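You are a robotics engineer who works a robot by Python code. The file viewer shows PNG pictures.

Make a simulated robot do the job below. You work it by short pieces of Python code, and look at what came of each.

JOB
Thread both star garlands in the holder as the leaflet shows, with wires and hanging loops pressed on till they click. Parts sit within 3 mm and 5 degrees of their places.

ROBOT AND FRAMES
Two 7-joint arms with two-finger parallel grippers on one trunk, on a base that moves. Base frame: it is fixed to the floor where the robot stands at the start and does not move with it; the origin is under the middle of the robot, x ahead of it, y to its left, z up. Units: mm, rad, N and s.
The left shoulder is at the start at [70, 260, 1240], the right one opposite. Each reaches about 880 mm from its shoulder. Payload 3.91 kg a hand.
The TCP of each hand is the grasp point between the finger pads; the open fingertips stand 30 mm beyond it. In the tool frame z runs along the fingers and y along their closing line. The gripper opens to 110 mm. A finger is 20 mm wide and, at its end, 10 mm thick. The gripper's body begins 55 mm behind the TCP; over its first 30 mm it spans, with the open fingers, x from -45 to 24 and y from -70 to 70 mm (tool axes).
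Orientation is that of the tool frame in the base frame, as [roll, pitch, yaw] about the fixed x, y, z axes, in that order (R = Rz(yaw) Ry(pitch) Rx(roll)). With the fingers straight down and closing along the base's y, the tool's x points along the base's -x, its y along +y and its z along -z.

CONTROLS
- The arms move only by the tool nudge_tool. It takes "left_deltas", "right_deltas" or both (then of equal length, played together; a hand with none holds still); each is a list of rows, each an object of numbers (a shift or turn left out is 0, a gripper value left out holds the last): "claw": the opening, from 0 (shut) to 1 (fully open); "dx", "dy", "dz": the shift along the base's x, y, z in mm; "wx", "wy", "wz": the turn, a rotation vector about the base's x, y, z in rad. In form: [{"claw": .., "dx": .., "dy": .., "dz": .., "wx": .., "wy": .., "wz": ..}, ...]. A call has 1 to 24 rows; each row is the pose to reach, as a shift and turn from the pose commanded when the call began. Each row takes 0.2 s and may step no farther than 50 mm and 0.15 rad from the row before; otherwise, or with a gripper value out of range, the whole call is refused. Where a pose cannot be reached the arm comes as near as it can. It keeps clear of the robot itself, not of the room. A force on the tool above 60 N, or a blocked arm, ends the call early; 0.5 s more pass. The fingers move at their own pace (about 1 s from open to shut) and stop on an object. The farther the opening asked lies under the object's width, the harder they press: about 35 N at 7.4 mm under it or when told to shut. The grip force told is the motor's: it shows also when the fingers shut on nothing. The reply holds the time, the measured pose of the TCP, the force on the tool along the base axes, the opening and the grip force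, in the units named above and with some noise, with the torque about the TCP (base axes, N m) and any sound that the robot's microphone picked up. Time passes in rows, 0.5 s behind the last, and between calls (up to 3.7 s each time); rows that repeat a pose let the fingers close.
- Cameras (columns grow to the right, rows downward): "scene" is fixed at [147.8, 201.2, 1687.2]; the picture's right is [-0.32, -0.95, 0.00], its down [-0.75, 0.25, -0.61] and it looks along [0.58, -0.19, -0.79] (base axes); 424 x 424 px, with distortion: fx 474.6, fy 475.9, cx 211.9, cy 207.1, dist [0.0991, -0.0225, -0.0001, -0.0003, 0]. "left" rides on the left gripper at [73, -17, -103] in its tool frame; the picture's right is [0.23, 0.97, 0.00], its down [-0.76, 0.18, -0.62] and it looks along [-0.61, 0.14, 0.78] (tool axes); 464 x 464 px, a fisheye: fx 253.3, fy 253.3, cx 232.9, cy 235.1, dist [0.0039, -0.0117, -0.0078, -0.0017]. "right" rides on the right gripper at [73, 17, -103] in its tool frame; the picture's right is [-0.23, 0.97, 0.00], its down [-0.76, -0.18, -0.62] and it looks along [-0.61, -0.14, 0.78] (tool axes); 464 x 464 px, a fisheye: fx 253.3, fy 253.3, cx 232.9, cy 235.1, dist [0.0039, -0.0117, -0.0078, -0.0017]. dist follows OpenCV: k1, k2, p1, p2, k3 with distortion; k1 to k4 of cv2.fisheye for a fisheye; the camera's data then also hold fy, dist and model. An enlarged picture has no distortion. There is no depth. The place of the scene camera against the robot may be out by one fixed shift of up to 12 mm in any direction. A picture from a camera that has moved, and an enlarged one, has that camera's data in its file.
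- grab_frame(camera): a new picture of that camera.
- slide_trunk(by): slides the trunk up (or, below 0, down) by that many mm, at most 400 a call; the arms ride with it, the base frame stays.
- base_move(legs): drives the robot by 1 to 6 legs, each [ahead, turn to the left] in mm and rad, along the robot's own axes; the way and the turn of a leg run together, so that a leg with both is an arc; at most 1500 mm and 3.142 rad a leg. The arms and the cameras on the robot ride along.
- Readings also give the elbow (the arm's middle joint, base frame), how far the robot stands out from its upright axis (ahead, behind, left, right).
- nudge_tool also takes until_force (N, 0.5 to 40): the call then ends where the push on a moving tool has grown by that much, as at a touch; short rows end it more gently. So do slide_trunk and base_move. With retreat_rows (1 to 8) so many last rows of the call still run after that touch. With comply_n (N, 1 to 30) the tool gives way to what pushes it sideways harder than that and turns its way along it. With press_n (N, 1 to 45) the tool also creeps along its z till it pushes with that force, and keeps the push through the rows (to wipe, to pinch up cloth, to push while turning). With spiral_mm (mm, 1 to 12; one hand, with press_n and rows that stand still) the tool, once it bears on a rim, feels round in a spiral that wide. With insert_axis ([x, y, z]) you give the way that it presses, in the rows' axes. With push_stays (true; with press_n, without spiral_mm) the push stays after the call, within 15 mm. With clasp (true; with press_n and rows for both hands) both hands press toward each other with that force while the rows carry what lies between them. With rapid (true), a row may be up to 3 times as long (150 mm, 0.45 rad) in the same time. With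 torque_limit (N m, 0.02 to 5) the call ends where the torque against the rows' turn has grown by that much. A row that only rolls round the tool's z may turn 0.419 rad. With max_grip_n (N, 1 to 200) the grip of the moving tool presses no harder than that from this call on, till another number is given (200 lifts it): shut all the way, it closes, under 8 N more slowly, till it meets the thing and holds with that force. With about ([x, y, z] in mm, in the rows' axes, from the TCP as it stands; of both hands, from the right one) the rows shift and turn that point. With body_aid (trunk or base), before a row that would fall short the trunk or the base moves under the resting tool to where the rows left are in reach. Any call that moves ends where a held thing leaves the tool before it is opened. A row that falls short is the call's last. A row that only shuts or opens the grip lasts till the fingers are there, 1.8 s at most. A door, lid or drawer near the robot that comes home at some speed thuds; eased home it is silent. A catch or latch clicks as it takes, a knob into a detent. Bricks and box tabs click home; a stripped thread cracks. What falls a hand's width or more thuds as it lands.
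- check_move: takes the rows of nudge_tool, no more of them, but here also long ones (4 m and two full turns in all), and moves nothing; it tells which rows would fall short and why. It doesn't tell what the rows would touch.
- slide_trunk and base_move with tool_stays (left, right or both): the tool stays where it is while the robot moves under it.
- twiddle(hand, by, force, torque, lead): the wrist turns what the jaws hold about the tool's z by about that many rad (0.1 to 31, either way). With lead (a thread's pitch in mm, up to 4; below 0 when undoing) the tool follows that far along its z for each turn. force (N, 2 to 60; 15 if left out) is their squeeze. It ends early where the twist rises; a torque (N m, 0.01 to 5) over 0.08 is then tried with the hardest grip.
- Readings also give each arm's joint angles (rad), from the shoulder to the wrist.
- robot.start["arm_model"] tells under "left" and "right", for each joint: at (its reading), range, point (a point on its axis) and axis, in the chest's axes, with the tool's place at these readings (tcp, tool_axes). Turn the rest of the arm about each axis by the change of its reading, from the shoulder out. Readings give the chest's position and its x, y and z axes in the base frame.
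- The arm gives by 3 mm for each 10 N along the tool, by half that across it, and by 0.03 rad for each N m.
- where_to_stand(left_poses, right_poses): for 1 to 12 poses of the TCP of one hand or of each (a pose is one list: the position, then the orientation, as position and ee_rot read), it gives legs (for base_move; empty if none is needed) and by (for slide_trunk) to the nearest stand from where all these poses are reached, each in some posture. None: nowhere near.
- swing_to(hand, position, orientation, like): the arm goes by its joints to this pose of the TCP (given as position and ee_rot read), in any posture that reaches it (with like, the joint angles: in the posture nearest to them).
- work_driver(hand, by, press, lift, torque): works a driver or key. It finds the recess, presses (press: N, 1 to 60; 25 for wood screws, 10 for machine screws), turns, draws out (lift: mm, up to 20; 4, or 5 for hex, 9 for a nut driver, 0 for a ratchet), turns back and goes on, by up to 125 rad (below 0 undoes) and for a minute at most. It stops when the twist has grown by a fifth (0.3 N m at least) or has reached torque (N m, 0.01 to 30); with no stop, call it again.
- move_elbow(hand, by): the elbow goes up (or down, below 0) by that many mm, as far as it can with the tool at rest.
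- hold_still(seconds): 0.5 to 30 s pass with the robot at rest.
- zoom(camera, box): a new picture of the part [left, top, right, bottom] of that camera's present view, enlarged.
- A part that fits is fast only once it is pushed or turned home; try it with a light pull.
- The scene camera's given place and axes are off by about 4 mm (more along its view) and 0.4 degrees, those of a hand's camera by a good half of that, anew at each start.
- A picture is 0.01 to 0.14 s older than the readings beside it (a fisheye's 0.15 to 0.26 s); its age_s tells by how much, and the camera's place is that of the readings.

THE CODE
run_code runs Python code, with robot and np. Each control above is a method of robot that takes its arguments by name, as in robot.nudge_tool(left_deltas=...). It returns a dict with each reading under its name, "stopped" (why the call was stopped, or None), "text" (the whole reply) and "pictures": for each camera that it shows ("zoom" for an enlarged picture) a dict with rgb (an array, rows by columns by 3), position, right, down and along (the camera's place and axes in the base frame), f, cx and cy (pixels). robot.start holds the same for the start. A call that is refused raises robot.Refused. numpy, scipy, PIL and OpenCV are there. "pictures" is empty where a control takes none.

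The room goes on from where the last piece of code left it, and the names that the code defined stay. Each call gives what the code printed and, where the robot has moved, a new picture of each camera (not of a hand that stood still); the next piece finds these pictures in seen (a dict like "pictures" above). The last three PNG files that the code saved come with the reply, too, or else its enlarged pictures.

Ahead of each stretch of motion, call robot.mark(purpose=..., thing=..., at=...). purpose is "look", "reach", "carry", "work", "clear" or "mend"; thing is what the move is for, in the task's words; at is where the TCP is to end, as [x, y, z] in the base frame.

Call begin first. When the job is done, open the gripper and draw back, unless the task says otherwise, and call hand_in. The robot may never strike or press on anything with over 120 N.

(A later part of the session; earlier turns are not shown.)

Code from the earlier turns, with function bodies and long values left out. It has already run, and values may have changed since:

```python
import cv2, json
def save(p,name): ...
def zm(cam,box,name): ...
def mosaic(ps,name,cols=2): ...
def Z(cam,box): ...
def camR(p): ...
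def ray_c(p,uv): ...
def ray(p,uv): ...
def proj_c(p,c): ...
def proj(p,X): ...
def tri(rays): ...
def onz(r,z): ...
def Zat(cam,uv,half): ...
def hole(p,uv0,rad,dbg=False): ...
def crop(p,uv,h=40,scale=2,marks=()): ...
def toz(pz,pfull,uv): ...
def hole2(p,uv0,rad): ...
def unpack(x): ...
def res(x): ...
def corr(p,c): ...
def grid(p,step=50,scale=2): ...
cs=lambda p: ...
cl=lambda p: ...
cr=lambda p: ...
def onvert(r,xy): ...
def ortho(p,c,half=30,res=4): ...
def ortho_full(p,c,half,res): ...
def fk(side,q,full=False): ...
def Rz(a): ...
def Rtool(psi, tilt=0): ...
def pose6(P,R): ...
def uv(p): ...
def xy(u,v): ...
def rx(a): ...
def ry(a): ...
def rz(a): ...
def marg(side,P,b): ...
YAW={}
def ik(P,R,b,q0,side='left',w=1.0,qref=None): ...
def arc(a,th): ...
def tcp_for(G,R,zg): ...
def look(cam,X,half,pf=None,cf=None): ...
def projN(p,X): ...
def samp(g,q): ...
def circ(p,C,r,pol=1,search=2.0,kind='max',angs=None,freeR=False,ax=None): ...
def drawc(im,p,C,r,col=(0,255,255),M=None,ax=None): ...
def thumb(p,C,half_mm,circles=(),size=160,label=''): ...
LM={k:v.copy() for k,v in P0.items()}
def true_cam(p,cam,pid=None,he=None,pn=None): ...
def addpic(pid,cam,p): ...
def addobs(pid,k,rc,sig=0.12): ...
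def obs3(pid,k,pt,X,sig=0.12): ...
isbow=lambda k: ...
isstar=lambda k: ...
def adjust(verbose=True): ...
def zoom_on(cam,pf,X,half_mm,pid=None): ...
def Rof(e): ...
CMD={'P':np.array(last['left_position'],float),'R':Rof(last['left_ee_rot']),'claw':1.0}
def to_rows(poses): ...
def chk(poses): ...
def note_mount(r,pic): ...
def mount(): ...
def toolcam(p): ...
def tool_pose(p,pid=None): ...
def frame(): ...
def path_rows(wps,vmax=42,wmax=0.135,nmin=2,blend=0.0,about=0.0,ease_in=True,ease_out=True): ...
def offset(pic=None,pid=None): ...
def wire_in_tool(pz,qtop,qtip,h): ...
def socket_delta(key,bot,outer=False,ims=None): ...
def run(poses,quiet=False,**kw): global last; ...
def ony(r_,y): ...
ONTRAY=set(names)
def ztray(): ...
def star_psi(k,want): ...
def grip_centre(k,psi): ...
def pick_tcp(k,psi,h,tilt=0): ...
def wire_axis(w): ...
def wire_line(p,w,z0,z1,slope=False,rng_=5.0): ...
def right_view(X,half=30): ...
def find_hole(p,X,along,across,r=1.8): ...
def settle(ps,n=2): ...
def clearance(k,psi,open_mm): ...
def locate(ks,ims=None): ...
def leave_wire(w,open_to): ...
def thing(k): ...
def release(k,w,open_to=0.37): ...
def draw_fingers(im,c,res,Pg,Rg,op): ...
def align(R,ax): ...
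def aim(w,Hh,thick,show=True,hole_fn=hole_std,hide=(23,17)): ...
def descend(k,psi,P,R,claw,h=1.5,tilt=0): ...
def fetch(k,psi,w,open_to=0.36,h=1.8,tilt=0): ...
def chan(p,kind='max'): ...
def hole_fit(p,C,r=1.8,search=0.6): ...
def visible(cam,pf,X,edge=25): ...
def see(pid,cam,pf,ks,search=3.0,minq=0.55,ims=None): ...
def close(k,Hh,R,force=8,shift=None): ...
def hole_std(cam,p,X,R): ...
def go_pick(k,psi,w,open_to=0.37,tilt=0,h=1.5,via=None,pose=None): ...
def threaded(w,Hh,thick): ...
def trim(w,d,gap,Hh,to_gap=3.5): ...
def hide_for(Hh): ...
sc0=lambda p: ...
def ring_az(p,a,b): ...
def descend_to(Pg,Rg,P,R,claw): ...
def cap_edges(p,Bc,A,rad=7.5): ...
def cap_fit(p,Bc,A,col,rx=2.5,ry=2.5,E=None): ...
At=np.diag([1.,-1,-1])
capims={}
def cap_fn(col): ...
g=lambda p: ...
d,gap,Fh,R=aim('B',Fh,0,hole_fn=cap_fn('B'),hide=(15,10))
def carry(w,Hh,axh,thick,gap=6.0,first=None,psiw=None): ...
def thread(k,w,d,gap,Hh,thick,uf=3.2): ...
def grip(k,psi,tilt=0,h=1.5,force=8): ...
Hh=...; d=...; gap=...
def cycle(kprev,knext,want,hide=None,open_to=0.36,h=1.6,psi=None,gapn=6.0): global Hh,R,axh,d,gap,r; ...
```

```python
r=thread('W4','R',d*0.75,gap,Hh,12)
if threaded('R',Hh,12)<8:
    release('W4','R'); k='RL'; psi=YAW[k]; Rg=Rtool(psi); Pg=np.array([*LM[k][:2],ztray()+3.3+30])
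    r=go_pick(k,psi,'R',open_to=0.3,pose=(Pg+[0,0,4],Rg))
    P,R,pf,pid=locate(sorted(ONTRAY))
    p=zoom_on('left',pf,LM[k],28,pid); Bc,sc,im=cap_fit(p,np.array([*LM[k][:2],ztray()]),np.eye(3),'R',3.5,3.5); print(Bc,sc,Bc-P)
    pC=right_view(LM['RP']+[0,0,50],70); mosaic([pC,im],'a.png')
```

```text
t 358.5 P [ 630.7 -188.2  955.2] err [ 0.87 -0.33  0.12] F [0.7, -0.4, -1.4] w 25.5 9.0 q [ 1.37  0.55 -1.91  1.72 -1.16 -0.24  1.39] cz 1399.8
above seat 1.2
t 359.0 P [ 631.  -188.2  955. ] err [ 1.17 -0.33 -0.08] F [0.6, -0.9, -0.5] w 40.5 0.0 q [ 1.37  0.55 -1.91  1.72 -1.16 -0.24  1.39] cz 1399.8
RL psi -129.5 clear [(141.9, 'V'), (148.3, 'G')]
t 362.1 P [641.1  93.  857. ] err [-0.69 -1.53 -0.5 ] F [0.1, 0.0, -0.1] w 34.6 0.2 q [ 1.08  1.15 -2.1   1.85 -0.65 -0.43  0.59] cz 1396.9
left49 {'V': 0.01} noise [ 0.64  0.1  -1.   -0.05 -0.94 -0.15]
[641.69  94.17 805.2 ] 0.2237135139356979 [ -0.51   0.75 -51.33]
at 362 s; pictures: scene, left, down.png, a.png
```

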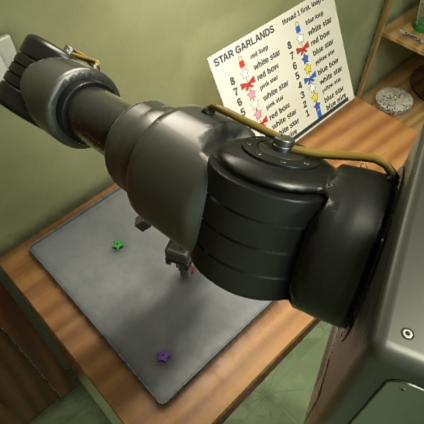

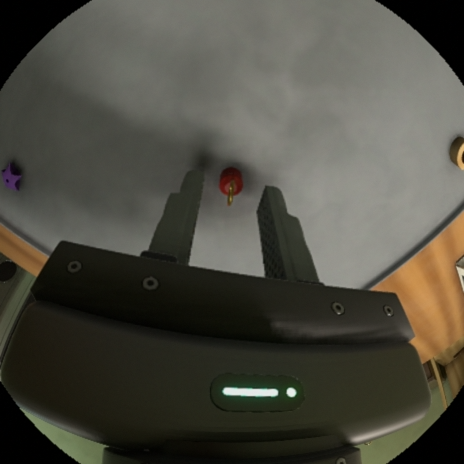

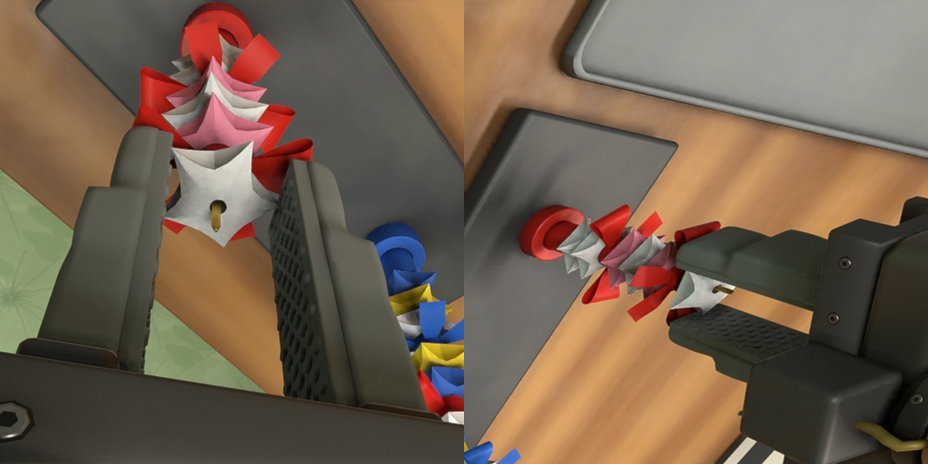

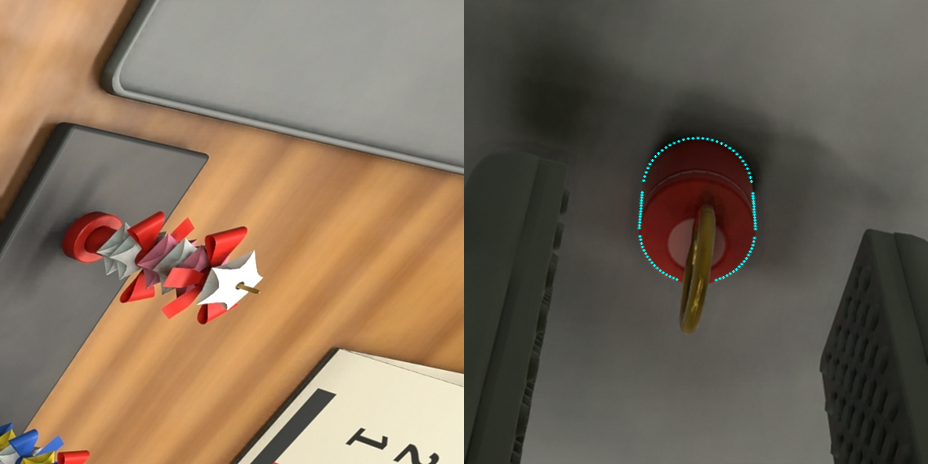

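```python
Pg=np.array([*Bc[:2],ztray()+3.6+30]); r=descend_to(Pg,Rg,P,R,0.3)
P,R,pf,pid=locate(sorted(ONTRAY)); p=zoom_on('left',pf,LM[k],24,pid); Bc,sc,im=cap_fit(p,Bc,np.eye(3),'R'); Fh=R.T@(Bc-P); print('foot in tool',Fh,sc)
if not r['stopped'] and 31<Fh[2]<36 and np.abs(Fh[:2]).max()<3:
    robot.mark(purpose='carry',thing='red loop',at=[float(v) for v in LM['RTs']+[0,0,24]])
    r=run([(CMD['P'],CMD['R'],0.0)],max_grip_n=40)
    pz=Z('left',[195,160,275,240]); tc=toolcam(pz)
    Fh,sc,im2=cap_fit(tc,np.array([0,-0.4,Fh[2]]),At,'R',2.5,0.6); print(Fh,sc); axh=R.T@np.array([0,0,1.]); mosaic([im,im2],'a.png')
```

```text
t 363.7 P [640.6  94.1 839.2] err [-0.68 -1.18 -0.57] F [-0.2, -0.8, 0.2] w 33.7 0.0 q [ 1.04  1.13 -2.1   1.81 -0.6  -0.42  0.57] cz 1396.9
Traceback (most recent call last):
  File "code115", line 2, in <module>
    P,R,pf,pid=locate(sorted(ONTRAY)); p=zoom_on('left',pf,LM[k],24,pid); Bc,sc,im=cap_fit(p,Bc,np.eye(3),'R'); Fh=R.T@(Bc-P); print('foot in tool',Fh,sc)
               ~~~~~~^^^^^^^^^^^^^^^^
  File "code55", line 18, in locate
    s=least_squares(f,np.zeros(6),loss='soft_l1'); PN[pid]=s.x
  File "code55", line 16, in f
    t=true_cam(pf,'left',pn=x); c=(np.array([LM[o[1]] for o in os])-t['position'])@camR(t); n=np.linalg.norm(c,axis=1)[:,None]
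                                   ~~~~~~~~~~~~~~~~~~~~~~~~~~~~~~~~^~~~~~~~~~~~~~
ValueError: operands could not be broadcast together with shapes (0,) (3,)
at 364 s; pictures: scene, left
```

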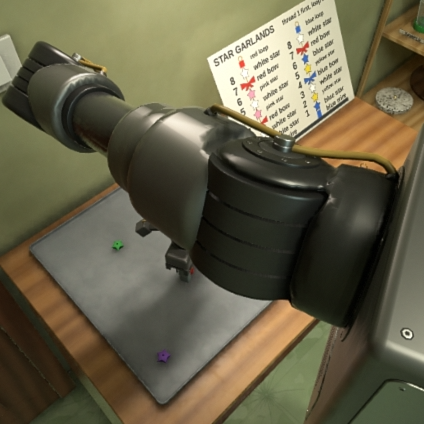

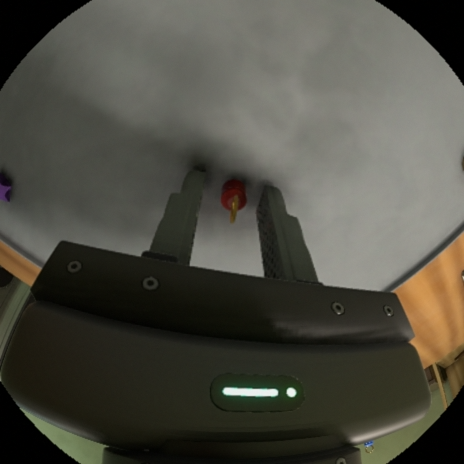

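```python
pf=frame(); P,R=tool_pose(pf); p=zoom_on('left',pf,LM[k],24); Bc2,sc,im=cap_fit(p,Bc,np.eye(3),'R',3.5,3.5); Fh=R.T@(Bc2-P); print('foot in tool',Fh,sc)
if 31<Fh[2]<36 and np.abs(Fh[:2]).max()<3:
    robot.mark(purpose='carry',thing='red loop',at=[float(v) for v in LM['RTs']+[0,0,24]])
    r=run([(CMD['P'],CMD['R'],0.0)],max_grip_n=40)
    pz=Z('left',[195,160,275,240]); tc=toolcam(pz)
    Fh,sc,im2=cap_fit(tc,np.array([0,-0.4,Fh[2]]),At,'R',2.5,0.6); print(Fh,sc); axh=R.T@np.array([0,0,1.]); mosaic([im,im2],'a.png')
```

```text
foot in tool [-0.75  1.   35.41] 0.20673120177732493
t 364.5 P [640.8  94.2 839. ] err [-0.48 -1.08 -0.77] F [-0.4, 0.3, -0.6] w 13.2 35.1 q [ 1.04  1.13 -2.1   1.81 -0.6  -0.42  0.57] cz 1396.9
[-1.33 -0.08 35.41] 0.10530215773653978
at 365 s; pictures: scene, left, a.png
```

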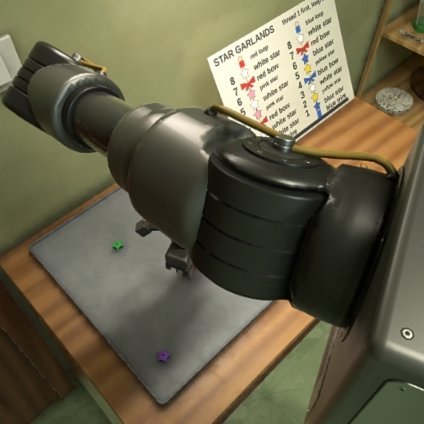

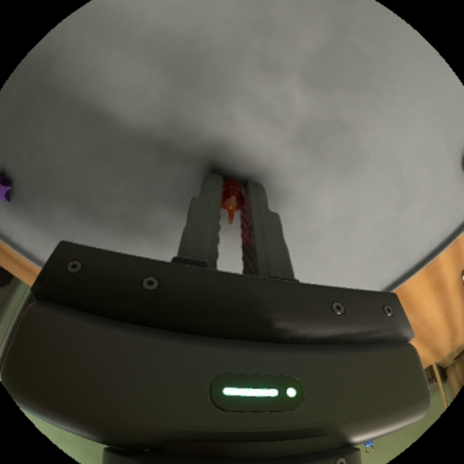

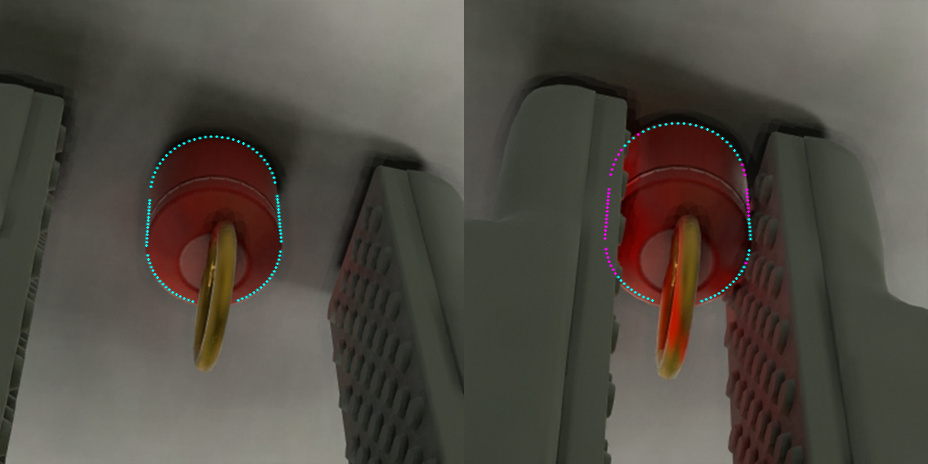

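```python
Fh=np.array([-0.55,-0.4,34.0]); LM.pop('RL')
r=carry('R',Fh,axh,0,gap=9,psiw=-134)
d,gap,Fh,R=aim('R',Fh,0,hole_fn=cap_fn('R'),hide=(15,10)); mosaic([capims['left'],capims['right']],'a.png')
```

```text
t 367.6 P [ 627.8 -186.2  988.6] err [-1.16  1.01 -0.98] F [0.0, -0.3, -0.2] w 13.2 34.6 q [ 1.44  0.57 -1.91  1.8  -1.2  -0.2   1.18] cz 1400.0
aim [ 1.41 -0.72] gap 8.3 Hh [-0.81 -0.46 34.  ] ['left wire 0.39 off -1.7 slope 0.000 len 3 hole 0.15', 'right wire 0.87 off -0.7 slope 0.000 len 5 hole 0.12']
at 368 s; pictures: scene, left, aim.png, a.png
```

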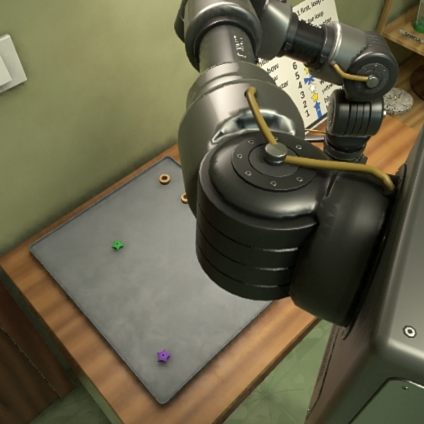

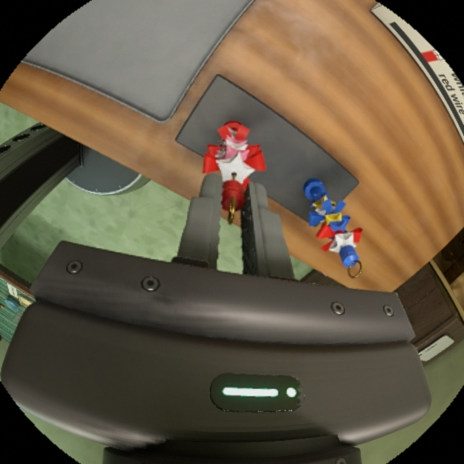

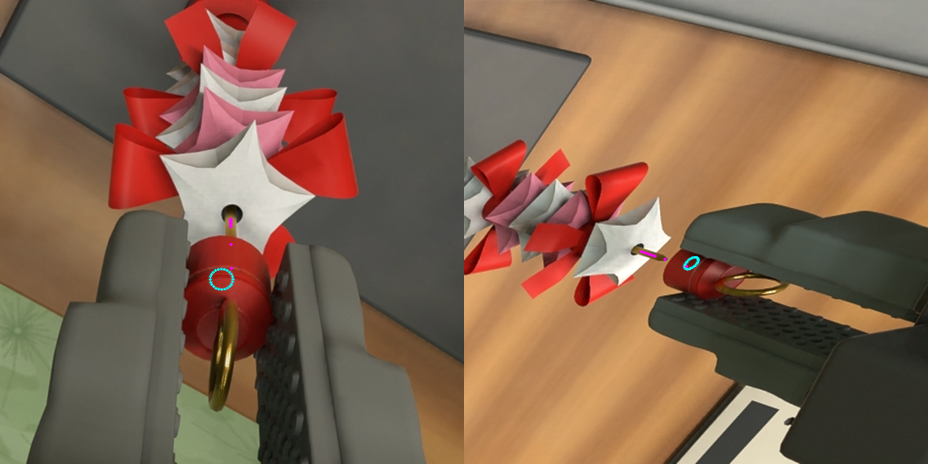

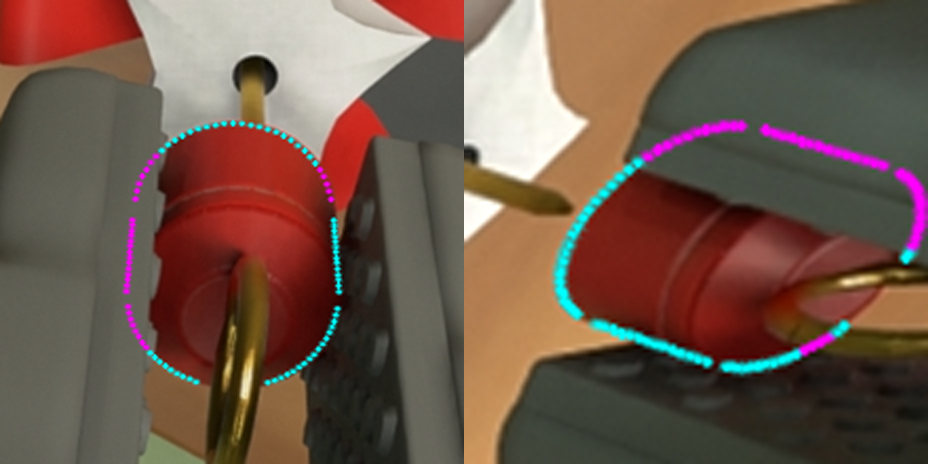

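```python
robot.mark(purpose='work',thing='red loop',at=[float(v) for v in CMD['P']-[0,0,gap+10]])
P0_=CMD['P']+[d[0]*0.75,d[1]*0.75,0]; Rn=CMD['R']; zs0=P0_[2]
r=run([(P0_-[0,0,z],Rn,0) for z in (1.5,4,6,7.5,9,10.5,12.5,14.5)],until_force=3.5)
if not r['stopped']:
    r=run([(P0_-[0,0,z],Rn,0) for z in np.arange(16,33,1.3)],until_force=19)
print('went',zs0-CMD['P'][2]); pA=Z('left',[185,140,285,240]); pB=right_view(LM['RTs'],30); mosaic([pA,pB],'a.png'); print(threaded('R',Fh,0))
```

```text
t 369.6 P [ 628.4 -189.2  975.8] err [-1.62 -1.45  0.72] F [-0.5, -0.1, -0.1] w 13.2 34.9 q [ 1.41  0.56 -1.92  1.76 -1.18 -0.21  1.15] cz 1400.0
t 372.3 P [ 629.9 -188.6  970.4] err [-0.12 -0.85 13.72] F [-1.0, 1.1, 2.1] w 13.4 34.7 q [ 1.4   0.56 -1.91  1.75 -1.17 -0.22  1.14] cz 1399.4
    ['heard: snap', "stopped in row 11 (left hand): the force on the tool changed by as much as was asked; the commanded pose now lies on the row's line, as far along as the tool got"]
went 19.177981552873803
2.760457666241564
at 372 s; pictures: scene, left, a.png
```

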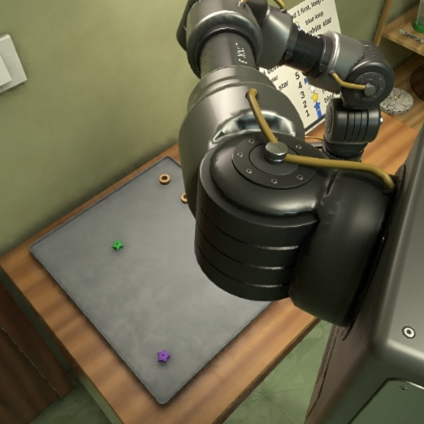

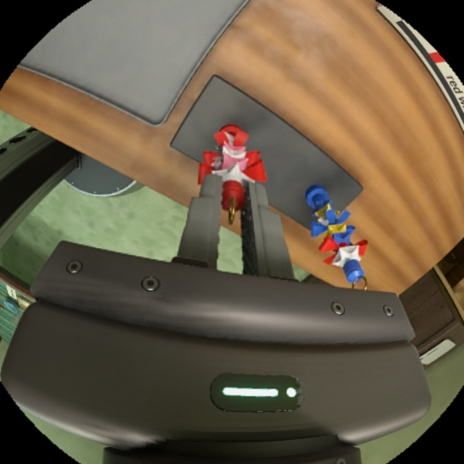

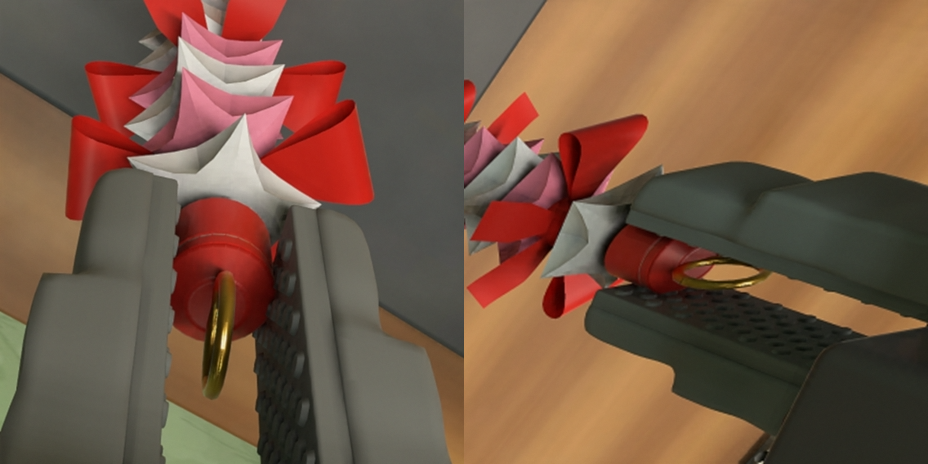

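```python
Pb_=CMD['P'].copy()
r=run([(Pb_+[0,0,z],Rn,0) for z in (0.5,0.9,1.2,1.2,1.2,1.2)])
pA3=Z('left',[185,140,285,240]); print(cv2.phaseCorrelate(g(pA),g(pA3))); mosaic([pA,pA3],'a.png')
```

```text
t 373.5 P [ 629.6 -187.9  970.4] err [-0.42 -0.15 -1.2 ] F [-0.8, 0.2, 0.5] w 13.4 34.8 q [ 1.4   0.56 -1.91  1.75 -1.17 -0.22  1.14] cz 1398.6
((-0.6210805526894774, 1.1381434218085928), 1.0238599383036295)
at 374 s; pictures: scene, a.png
```

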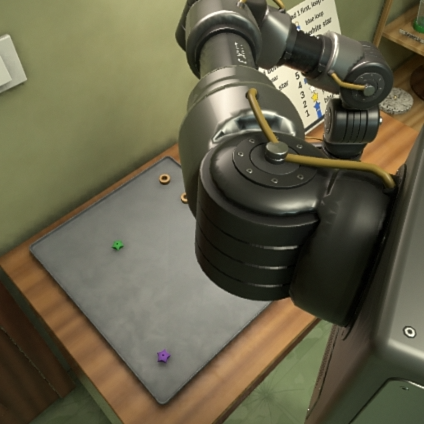

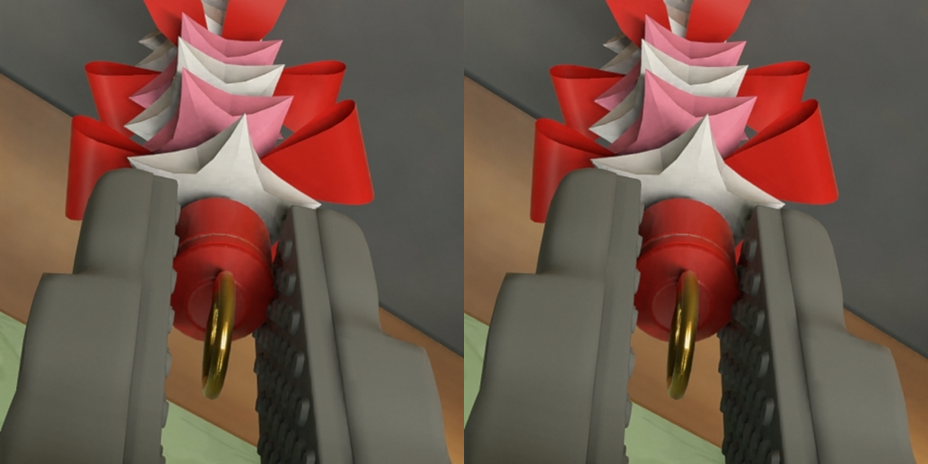

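```python
print(CMD['P'], Pb_)
robot.mark(purpose='work', thing='red loop', at=[float(v) for v in (Pb_+[0,0,1.7])])
r=run([(Pb_+[0,0,z],Rn,0) for z in (1.45,1.7,1.7,1.7,1.7)])
print(r['text'] if isinstance(r,dict) else r)
```

```text
[ 630.02 -187.75  971.6 ] [ 630.02 -187.75  970.4 ]
t 374.6 P [ 630.  -186.8  970.9] err [-0.02  0.95 -1.2 ] F [-1.9, 0.3, 0.2] w 13.4 34.7 q [ 1.4   0.56 -1.91  1.75 -1.18 -0.22  1.14] cz 1398.6
    ['heard: pop']
t: 374.6
left_position: [630.0, -186.8, 970.9]
left_ee_rot: [3.141, -0.006, 0.802]
left_wrist_force: [-1.9, 0.3, 0.2]
left_mean force: [-1.07, 0.2, 0.29]
left_ft_torque: [-0.02, 0.01, -0.04]
left_grip_width: 13.4
left_finger_force: 34.7
left_joint angles: [1.403, 0.562, -1.911, 1.752, -1.175, -0.216, 1.138]
left_elbow: [704.0, 9.9, 1336.5]
right_position: [292.5, -387.8, 1232.5]
right_ee_rot: [-3.141, 0.001, 2.405]
right_wrist_force: [0.2, -0.5, 0.6]
right_mean force: [-0.22, -0.22, 0.12]
right_ft_torque: [-0.03, 0.04, 0.02]
right_grip_width: 110.0
right_finger_force: 0.1
right_joint angles: [1.878, 0.37, -1.522, 2.407, -1.461, 0.311, -2.651]
right_elbow: [176.8, -596.0, 1510.1]
left joints allow a turn about the tool's z of: [4.363, -1.92]
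trunk travel left (down, up): [-909.0, 31.0]
robot x, y, heading: [114.6, -49.1, -0.74]
stands out: [552.0, 284.0, 513.0, 437.0]
chest position: [115.9, -44.8, 1398.6]
chest axes: [[0.7405, -0.6721, -0.0002], [0.6721, 0.7405, 0.0], [0.0001, -0.0001, 1.0]]
heard: pop
at 375 s; pictures: scene
```

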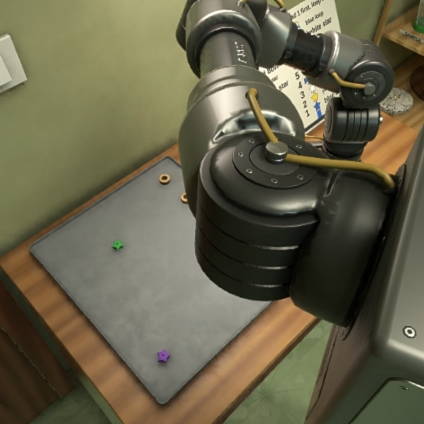

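```python
import inspect
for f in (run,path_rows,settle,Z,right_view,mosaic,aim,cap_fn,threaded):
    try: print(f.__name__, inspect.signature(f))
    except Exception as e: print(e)
print(LM)
a=right_view(LM['RP']+[0,0,55],80)
b=right_view(LM['RP']+[0,0,5],25)
c=right_view(LM['RTs']+[0,0,5],25)
print(type(a))
mosaic([a,b,c],'a.png')
```

```text
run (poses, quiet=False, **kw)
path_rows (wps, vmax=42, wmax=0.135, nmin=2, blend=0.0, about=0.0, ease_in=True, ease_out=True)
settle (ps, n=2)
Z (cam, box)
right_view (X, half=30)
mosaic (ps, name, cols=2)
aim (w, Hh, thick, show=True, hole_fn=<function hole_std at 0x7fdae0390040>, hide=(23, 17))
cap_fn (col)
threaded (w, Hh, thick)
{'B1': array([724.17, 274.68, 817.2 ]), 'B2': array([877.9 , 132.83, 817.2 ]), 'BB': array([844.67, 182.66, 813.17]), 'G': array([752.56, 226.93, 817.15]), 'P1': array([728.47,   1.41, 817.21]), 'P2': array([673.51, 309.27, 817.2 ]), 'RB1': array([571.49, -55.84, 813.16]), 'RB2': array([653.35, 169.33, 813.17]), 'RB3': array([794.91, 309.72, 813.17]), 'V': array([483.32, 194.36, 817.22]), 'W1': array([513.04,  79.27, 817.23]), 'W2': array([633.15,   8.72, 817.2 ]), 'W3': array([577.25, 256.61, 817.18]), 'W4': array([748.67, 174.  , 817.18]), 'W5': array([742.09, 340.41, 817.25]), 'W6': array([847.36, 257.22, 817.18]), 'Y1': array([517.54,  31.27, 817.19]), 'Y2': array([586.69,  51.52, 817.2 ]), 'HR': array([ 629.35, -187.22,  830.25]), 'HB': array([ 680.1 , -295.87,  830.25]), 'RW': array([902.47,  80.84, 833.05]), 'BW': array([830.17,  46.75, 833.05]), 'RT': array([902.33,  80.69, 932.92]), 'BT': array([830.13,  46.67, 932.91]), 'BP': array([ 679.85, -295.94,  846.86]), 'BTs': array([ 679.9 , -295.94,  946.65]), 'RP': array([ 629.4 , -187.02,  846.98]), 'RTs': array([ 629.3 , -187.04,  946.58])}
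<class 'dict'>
at 375 s; pictures: a.png
```

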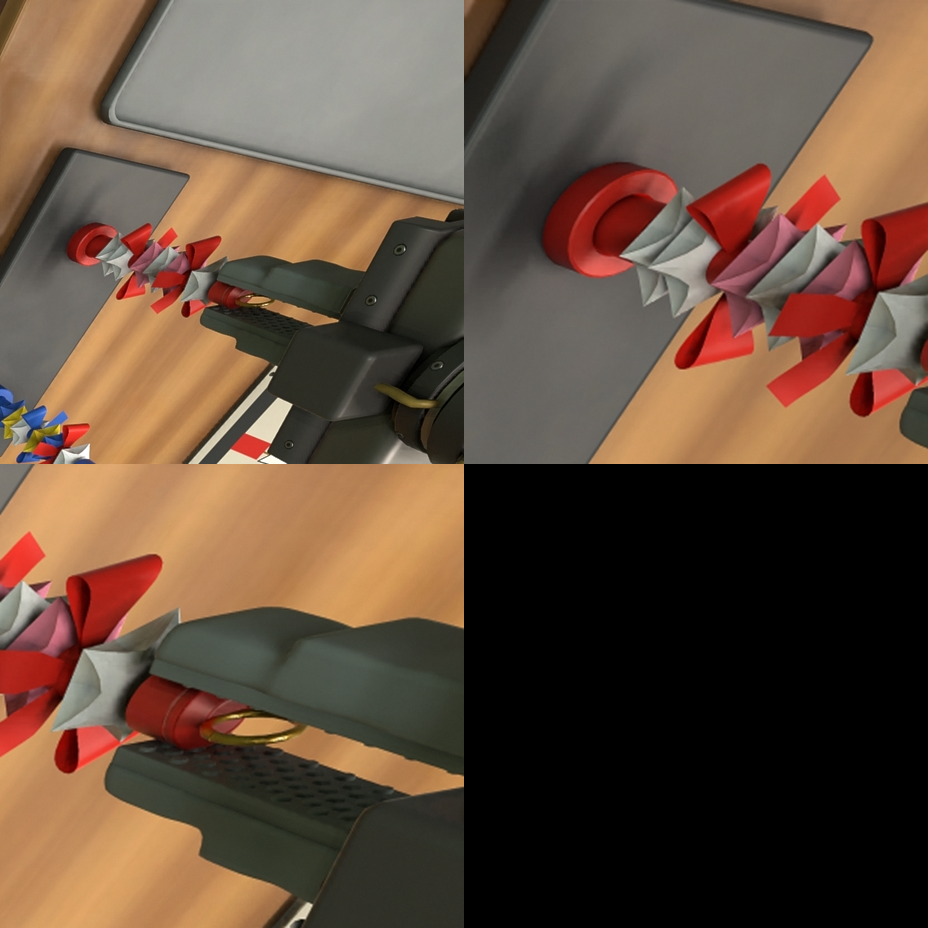

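```python
b0=b
P0=CMD['P'].copy()
robot.mark(purpose='mend', thing='red loop', at=[float(v) for v in (P0+[0,0,17])])
r=run([(P0+[0,0,z],Rn,0) for z in (1.5,4,8,12,15.5,17,17)])
b=right_view(LM['RP']+[0,0,5],25)
c=right_view(LM['RTs']+[0,0,5],25)
d,gap,Fh2,R=aim('R',Fh,0,hole_fn=cap_fn('R'),hide=(15,10))
print(d,gap,Fh,Fh2)
mosaic([b0,b,c],'a.png')
```

```text
t 376.1 P [ 629.4 -188.9  988.1] err [-0.62 -1.15 -1.  ] F [-0.1, -0.6, 0.2] w 13.4 34.6 q [ 1.43  0.57 -1.9   1.78 -1.21 -0.2   1.17] cz 1398.6
aim [0.22 2.48] gap 8.2 Hh [-0.92 -0.4  34.  ] ['left wire 0.45 off -0.3 slope 0.000 len 3 hole 0.14', 'right wire 0.88 off 0.3 slope 0.000 len 5 hole 0.12']
[0.22 2.48] 8.22745710290917 [-0.81 -0.46 34.  ] [-0.92 -0.4  34.  ]
at 376 s; pictures: scene, left, aim.png, a.png
```

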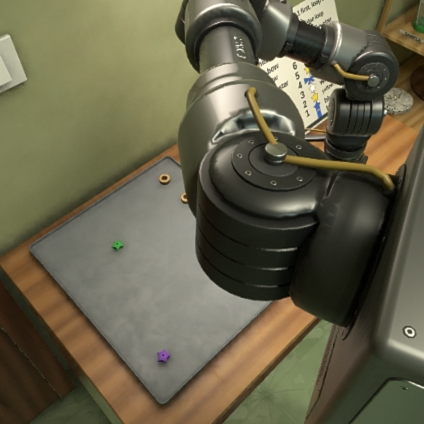

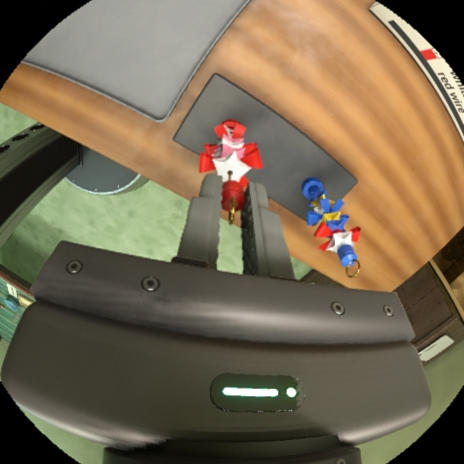

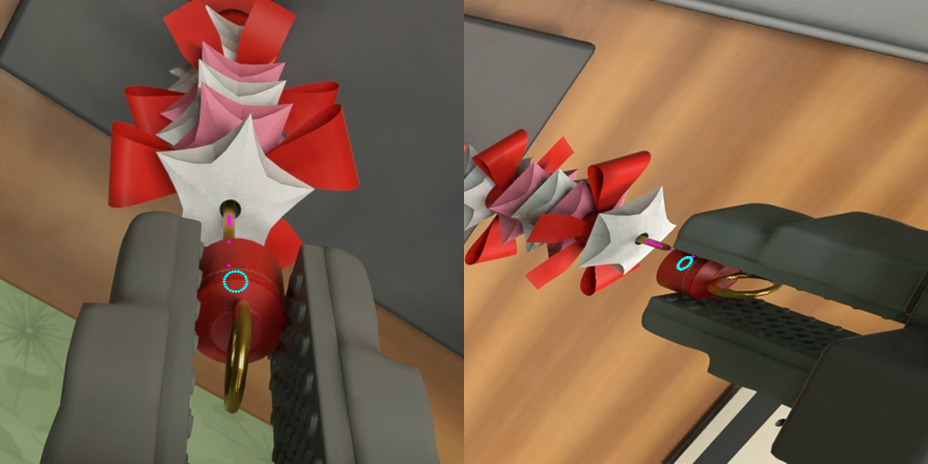

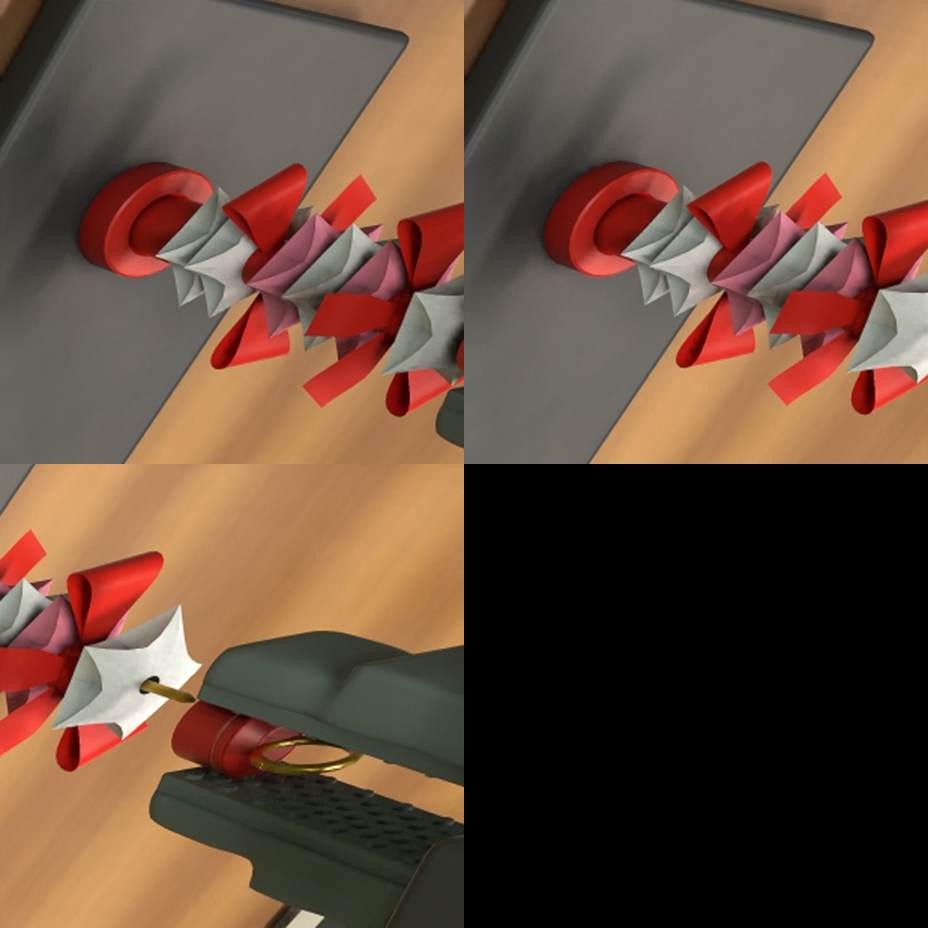

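```python
Fh=Fh2
Pa_=CMD['P']+np.array([0.6*d[0],0.6*d[1],0])
robot.mark(purpose='mend', thing='red loop', at=[float(v) for v in (Pa_-[0,0,18.7])])
r=run([(Pa_-[0,0,z],Rn,0) for z in (0.3,1.5,3.5,5.5,7.5,9.5,11.5,13.0)],until_force=3.5)
print(r['stopped'],CMD['P'])
c=right_view(LM['RTs']+[0,0,5],25)
mosaic([c],'a.png',cols=1)
```

```text
t 378.0 P [ 630.2 -187.5  975.1] err [ 0.05 -1.24 -1.  ] F [-1.4, -0.7, 0.9] w 13.4 35.2 q [ 1.41  0.57 -1.9   1.77 -1.19 -0.22  1.15] cz 1398.6
None [ 630.15 -186.26  976.1 ]
at 378 s; pictures: scene, left, a.png
```

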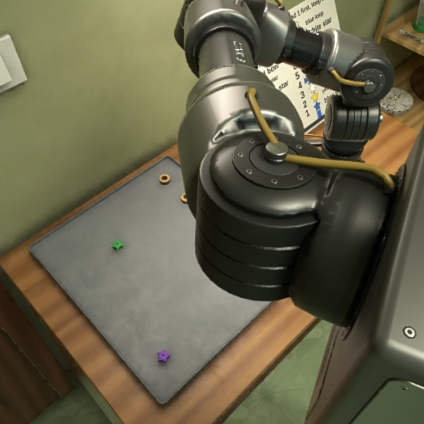

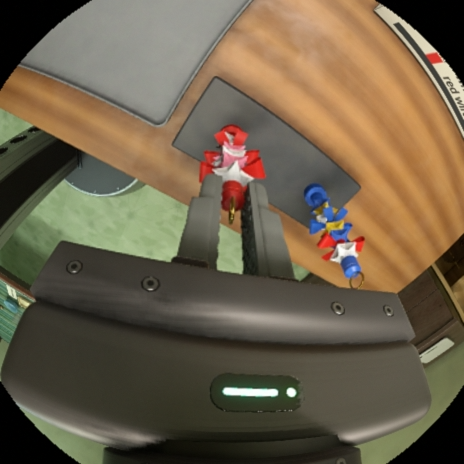

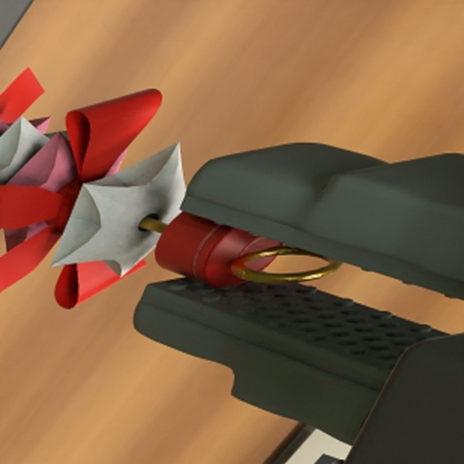

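```python
Pa2=CMD['P']+np.array([-0.45,-0.2,0])
r=run([(Pa2-[0,0,z],Rn,0) for z in np.arange(1.2,18,1.3)],until_force=19)
print(r['stopped'],CMD['P'])
print(r['text'])
```

```text
t 380.9 P [ 628.6 -188.3  969.6] err [-1.1  -1.84 10.3 ] F [-1.0, 0.2, 1.5] w 13.4 35.3 q [ 1.39  0.56 -1.9   1.75 -1.18 -0.23  1.13] cz 1398.6
    ['heard: snap', "stopped in row 12 (left hand): the force on the tool changed by as much as was asked; the commanded pose now lies on the row's line, as far along as the tool got"]
stopped in row 12 (left hand): the force on the tool changed by as much as was asked; the commanded pose now lies on the row's line, as far along as the tool got [ 629.7  -186.46  969.6 ]
t: 380.9
left_position: [628.6, -188.3, 969.6]
left_ee_rot: [3.136, -0.004, 0.799]
left_wrist_force: [-1.0, 0.2, 1.5]
left_ft_torque: [-0.03, 0.08, -0.04]
left_grip_width: 13.4
left_finger_force: 35.3
left_joint angles: [1.393, 0.565, -1.901, 1.751, -1.176, -0.227, 1.133]
left_elbow: [705.8, 10.8, 1329.7]
right_position: [290.3, -387.6, 1231.3]
right_ee_rot: [-3.141, 0.001, 2.405]
right_wrist_force: [0.0, 0.3, 0.2]
right_ft_torque: [0.03, 0.01, 0.02]
right_grip_width: 110.0
right_finger_force: 0.0
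right_joint angles: [1.878, 0.37, -1.522, 2.407, -1.461, 0.311, -2.653]
right_elbow: [176.8, -596.0, 1510.1]
left joints allow a turn about the tool's z of: [4.189, -1.92]
trunk travel left (down, up): [-909.0, 31.0]
robot x, y, heading: [114.6, -49.1, -0.74]
stands out: [551.0, 284.0, 513.0, 437.0]
chest position: [114.7, -45.1, 1398.6]
chest axes: [[0.7404, -0.6721, 0.0006], [0.6721, 0.7404, 0.0003], [-0.0006, 0.0002, 1.0]]
heard: snap
stopped in row 12 (left hand): the force on the tool changed by as much as was asked; the commanded pose now lies on the row's line, as far along as the tool got
at 381 s; pictures: scene, left
```

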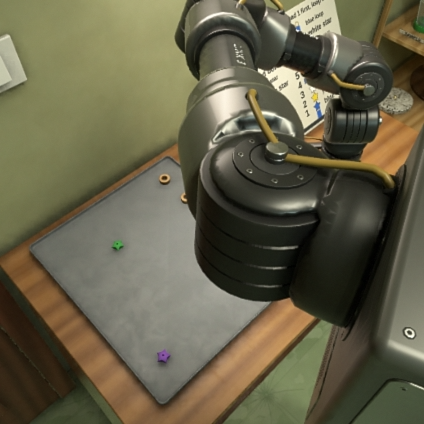

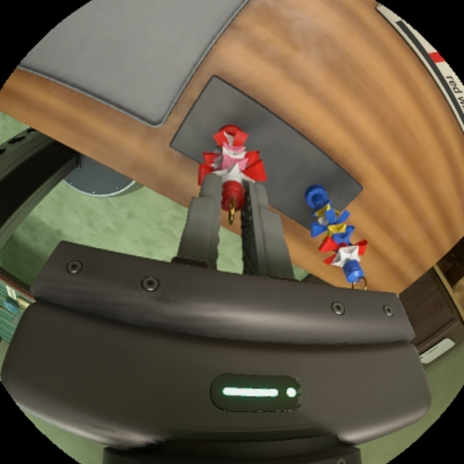

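```python
h=robot.hold_still(seconds=1.0)
print({k:h[k] for k in h if k.startswith('left_') and ('force' in k or 'position' in k or 'torque' in k)}, h.get('chest position'), h.get('heard'))
c=right_view(LM['RTs']+[0,0,0],20)
c2=right_view(LM['BTs']+[0,0,0],20)
mosaic([c,c2],'a.png')
```

```text
{'left_position': [628.6, -187.2, 970.8], 'left_wrist_force': [-1.0, -0.3, 2.9], 'left_mean force': [-1.36, -0.16, 3.17], 'left_ft_torque': [0.0, 0.04, -0.04], 'left_finger_force': 34.9} [115.2, -45.4, 1398.8] None
at 382 s; pictures: scene, a.png
```

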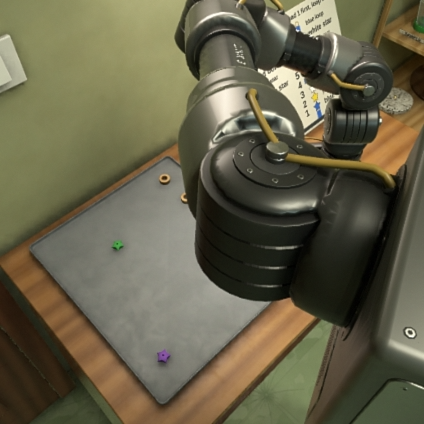

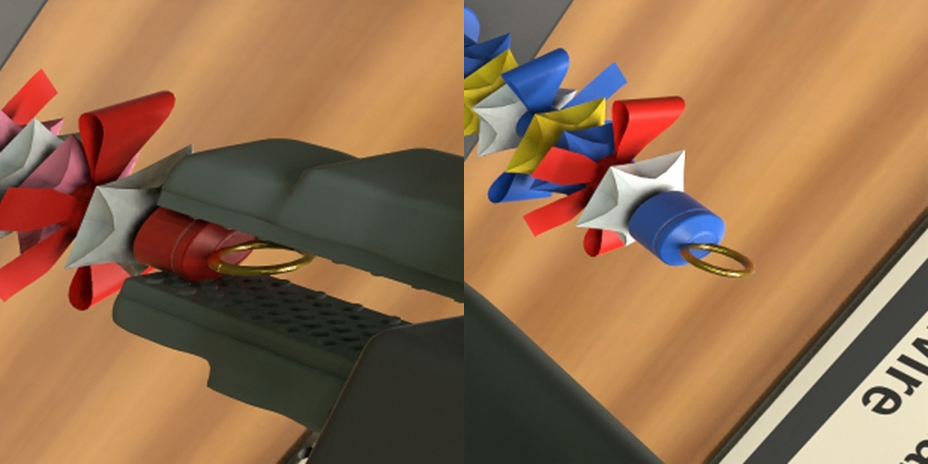

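```python
Pc_=CMD['P'].copy()
robot.mark(purpose='work', thing='red loop', at=[float(v) for v in (Pc_+[-0.3,0,1.2])])
r=run([(Pc_+[-0.3*min(1,z/0.6),0,z],Rn,0) for z in (0.2,0.4,0.6,0.8,0.95,1.1,1.1,1.1,1.1,1.1)])
print(r['left_mean force'], r.get('heard'))
```

```text
t 383.9 P [ 628.4 -186.6  970.7] err [-1.   -0.14  0.  ] F [-0.1, -0.9, 0.6] w 13.4 35.0 q [ 1.4   0.57 -1.9   1.76 -1.18 -0.23  1.15] cz 1399.5
    ['heard: pop']
[0.55, -0.56, 0.88] pop
at 384 s; pictures: scene
```

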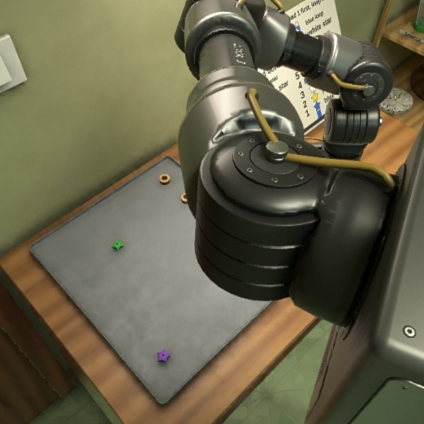

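```python
b0=right_view(LM['RP']+[0,0,5],25)
P0=CMD['P'].copy()
robot.mark(purpose='mend', thing='red loop', at=[float(v) for v in (P0+[0,0,17])])
r=run([(P0+[0,0,z],Rn,0) for z in (1.5,4,8,12,15.5,17,17,17)])
print(r['left_mean force'], r['left_ee_rot'], r['left_ft_torque'], r['chest position'])
b=right_view(LM['RP']+[0,0,5],25)
c=right_view(LM['RTs']+[0,0,5],25)
d,gap,Fh2,R=aim('R',Fh,0,hole_fn=cap_fn('R'),hide=(15,10))
print(d,gap,Fh,Fh2)
mosaic([b0,b,c],'a.png')
```

```text
t 385.6 P [ 628.5 -189.2  987.6] err [-0.9  -2.74 -0.1 ] F [0.6, -0.5, 0.7] w 13.4 34.6 q [ 1.42  0.57 -1.89  1.79 -1.21 -0.21  1.16] cz 1399.5
[-0.31, -0.24, 0.23] [3.135, -0.005, 0.798] [-0.03, -0.02, -0.01] [115.7, -45.5, 1399.5]
aim [-1.12  0.05] gap 7.0 Hh [-1.21 -0.34 34.  ] ['left wire 0.53 off -2.2 slope 0.000 len 3 hole 0.15', 'right wire 0.88 off -1.7 slope 0.000 len 5 hole 0.12']
[-1.12  0.05] 6.972498819020984 [-0.92 -0.4  34.  ] [-1.21 -0.34 34.  ]
at 386 s; pictures: scene, left, aim.png, a.png
```

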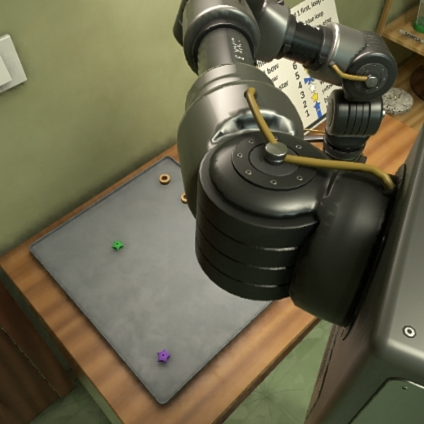

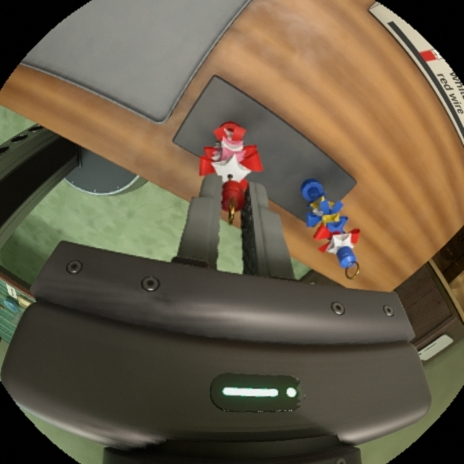

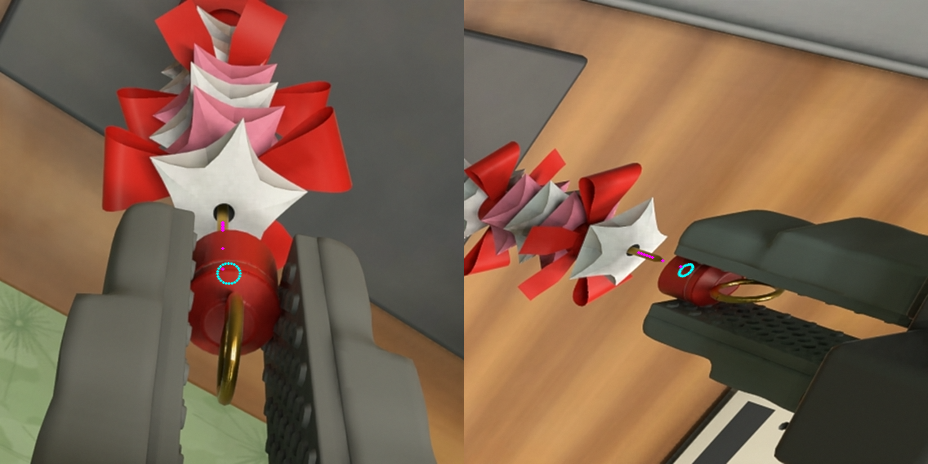

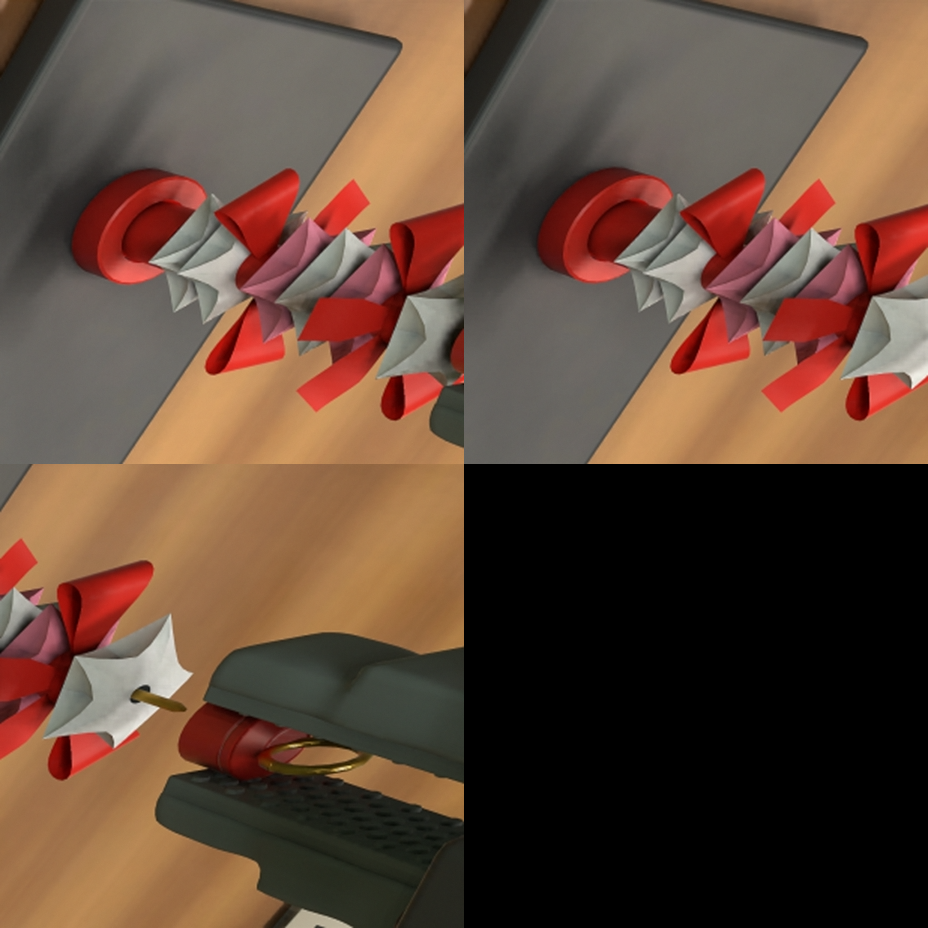

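```python
Fh=Fh2
Pa_=CMD['P']+np.array([0.5*d[0],0.5*d[1],0])
robot.mark(purpose='mend', thing='red loop', at=[float(v) for v in (Pa_-[0,0,17.5])])
r=run([(Pa_-[0,0,z],Rn,0) for z in (0.3,1.5,3.5,5.5,7.5,9.5,11.5,13.0,13.0,13.0)],until_force=3.5)
print(r['stopped'],CMD['P'],r.get('left_mean force'), r['left_ft_torque'], r['chest position'])
c=right_view(LM['RTs']+[0,0,5],20)
l=Z('left',[200,150,270,220])
mosaic([c,l],'a.png')
```

```text
t 387.8 P [ 627.8 -186.   974.7] err [-1.04  0.43  0.  ] F [0.4, -0.1, -0.4] w 13.4 34.8 q [ 1.4   0.57 -1.89  1.77 -1.19 -0.23  1.15] cz 1399.5
None [ 628.84 -186.43  974.7 ] [-0.11, -0.02, -0.13] [-0.01, 0.02, 0.04] [115.8, -45.4, 1399.5]
at 388 s; pictures: scene, left, a.png
```

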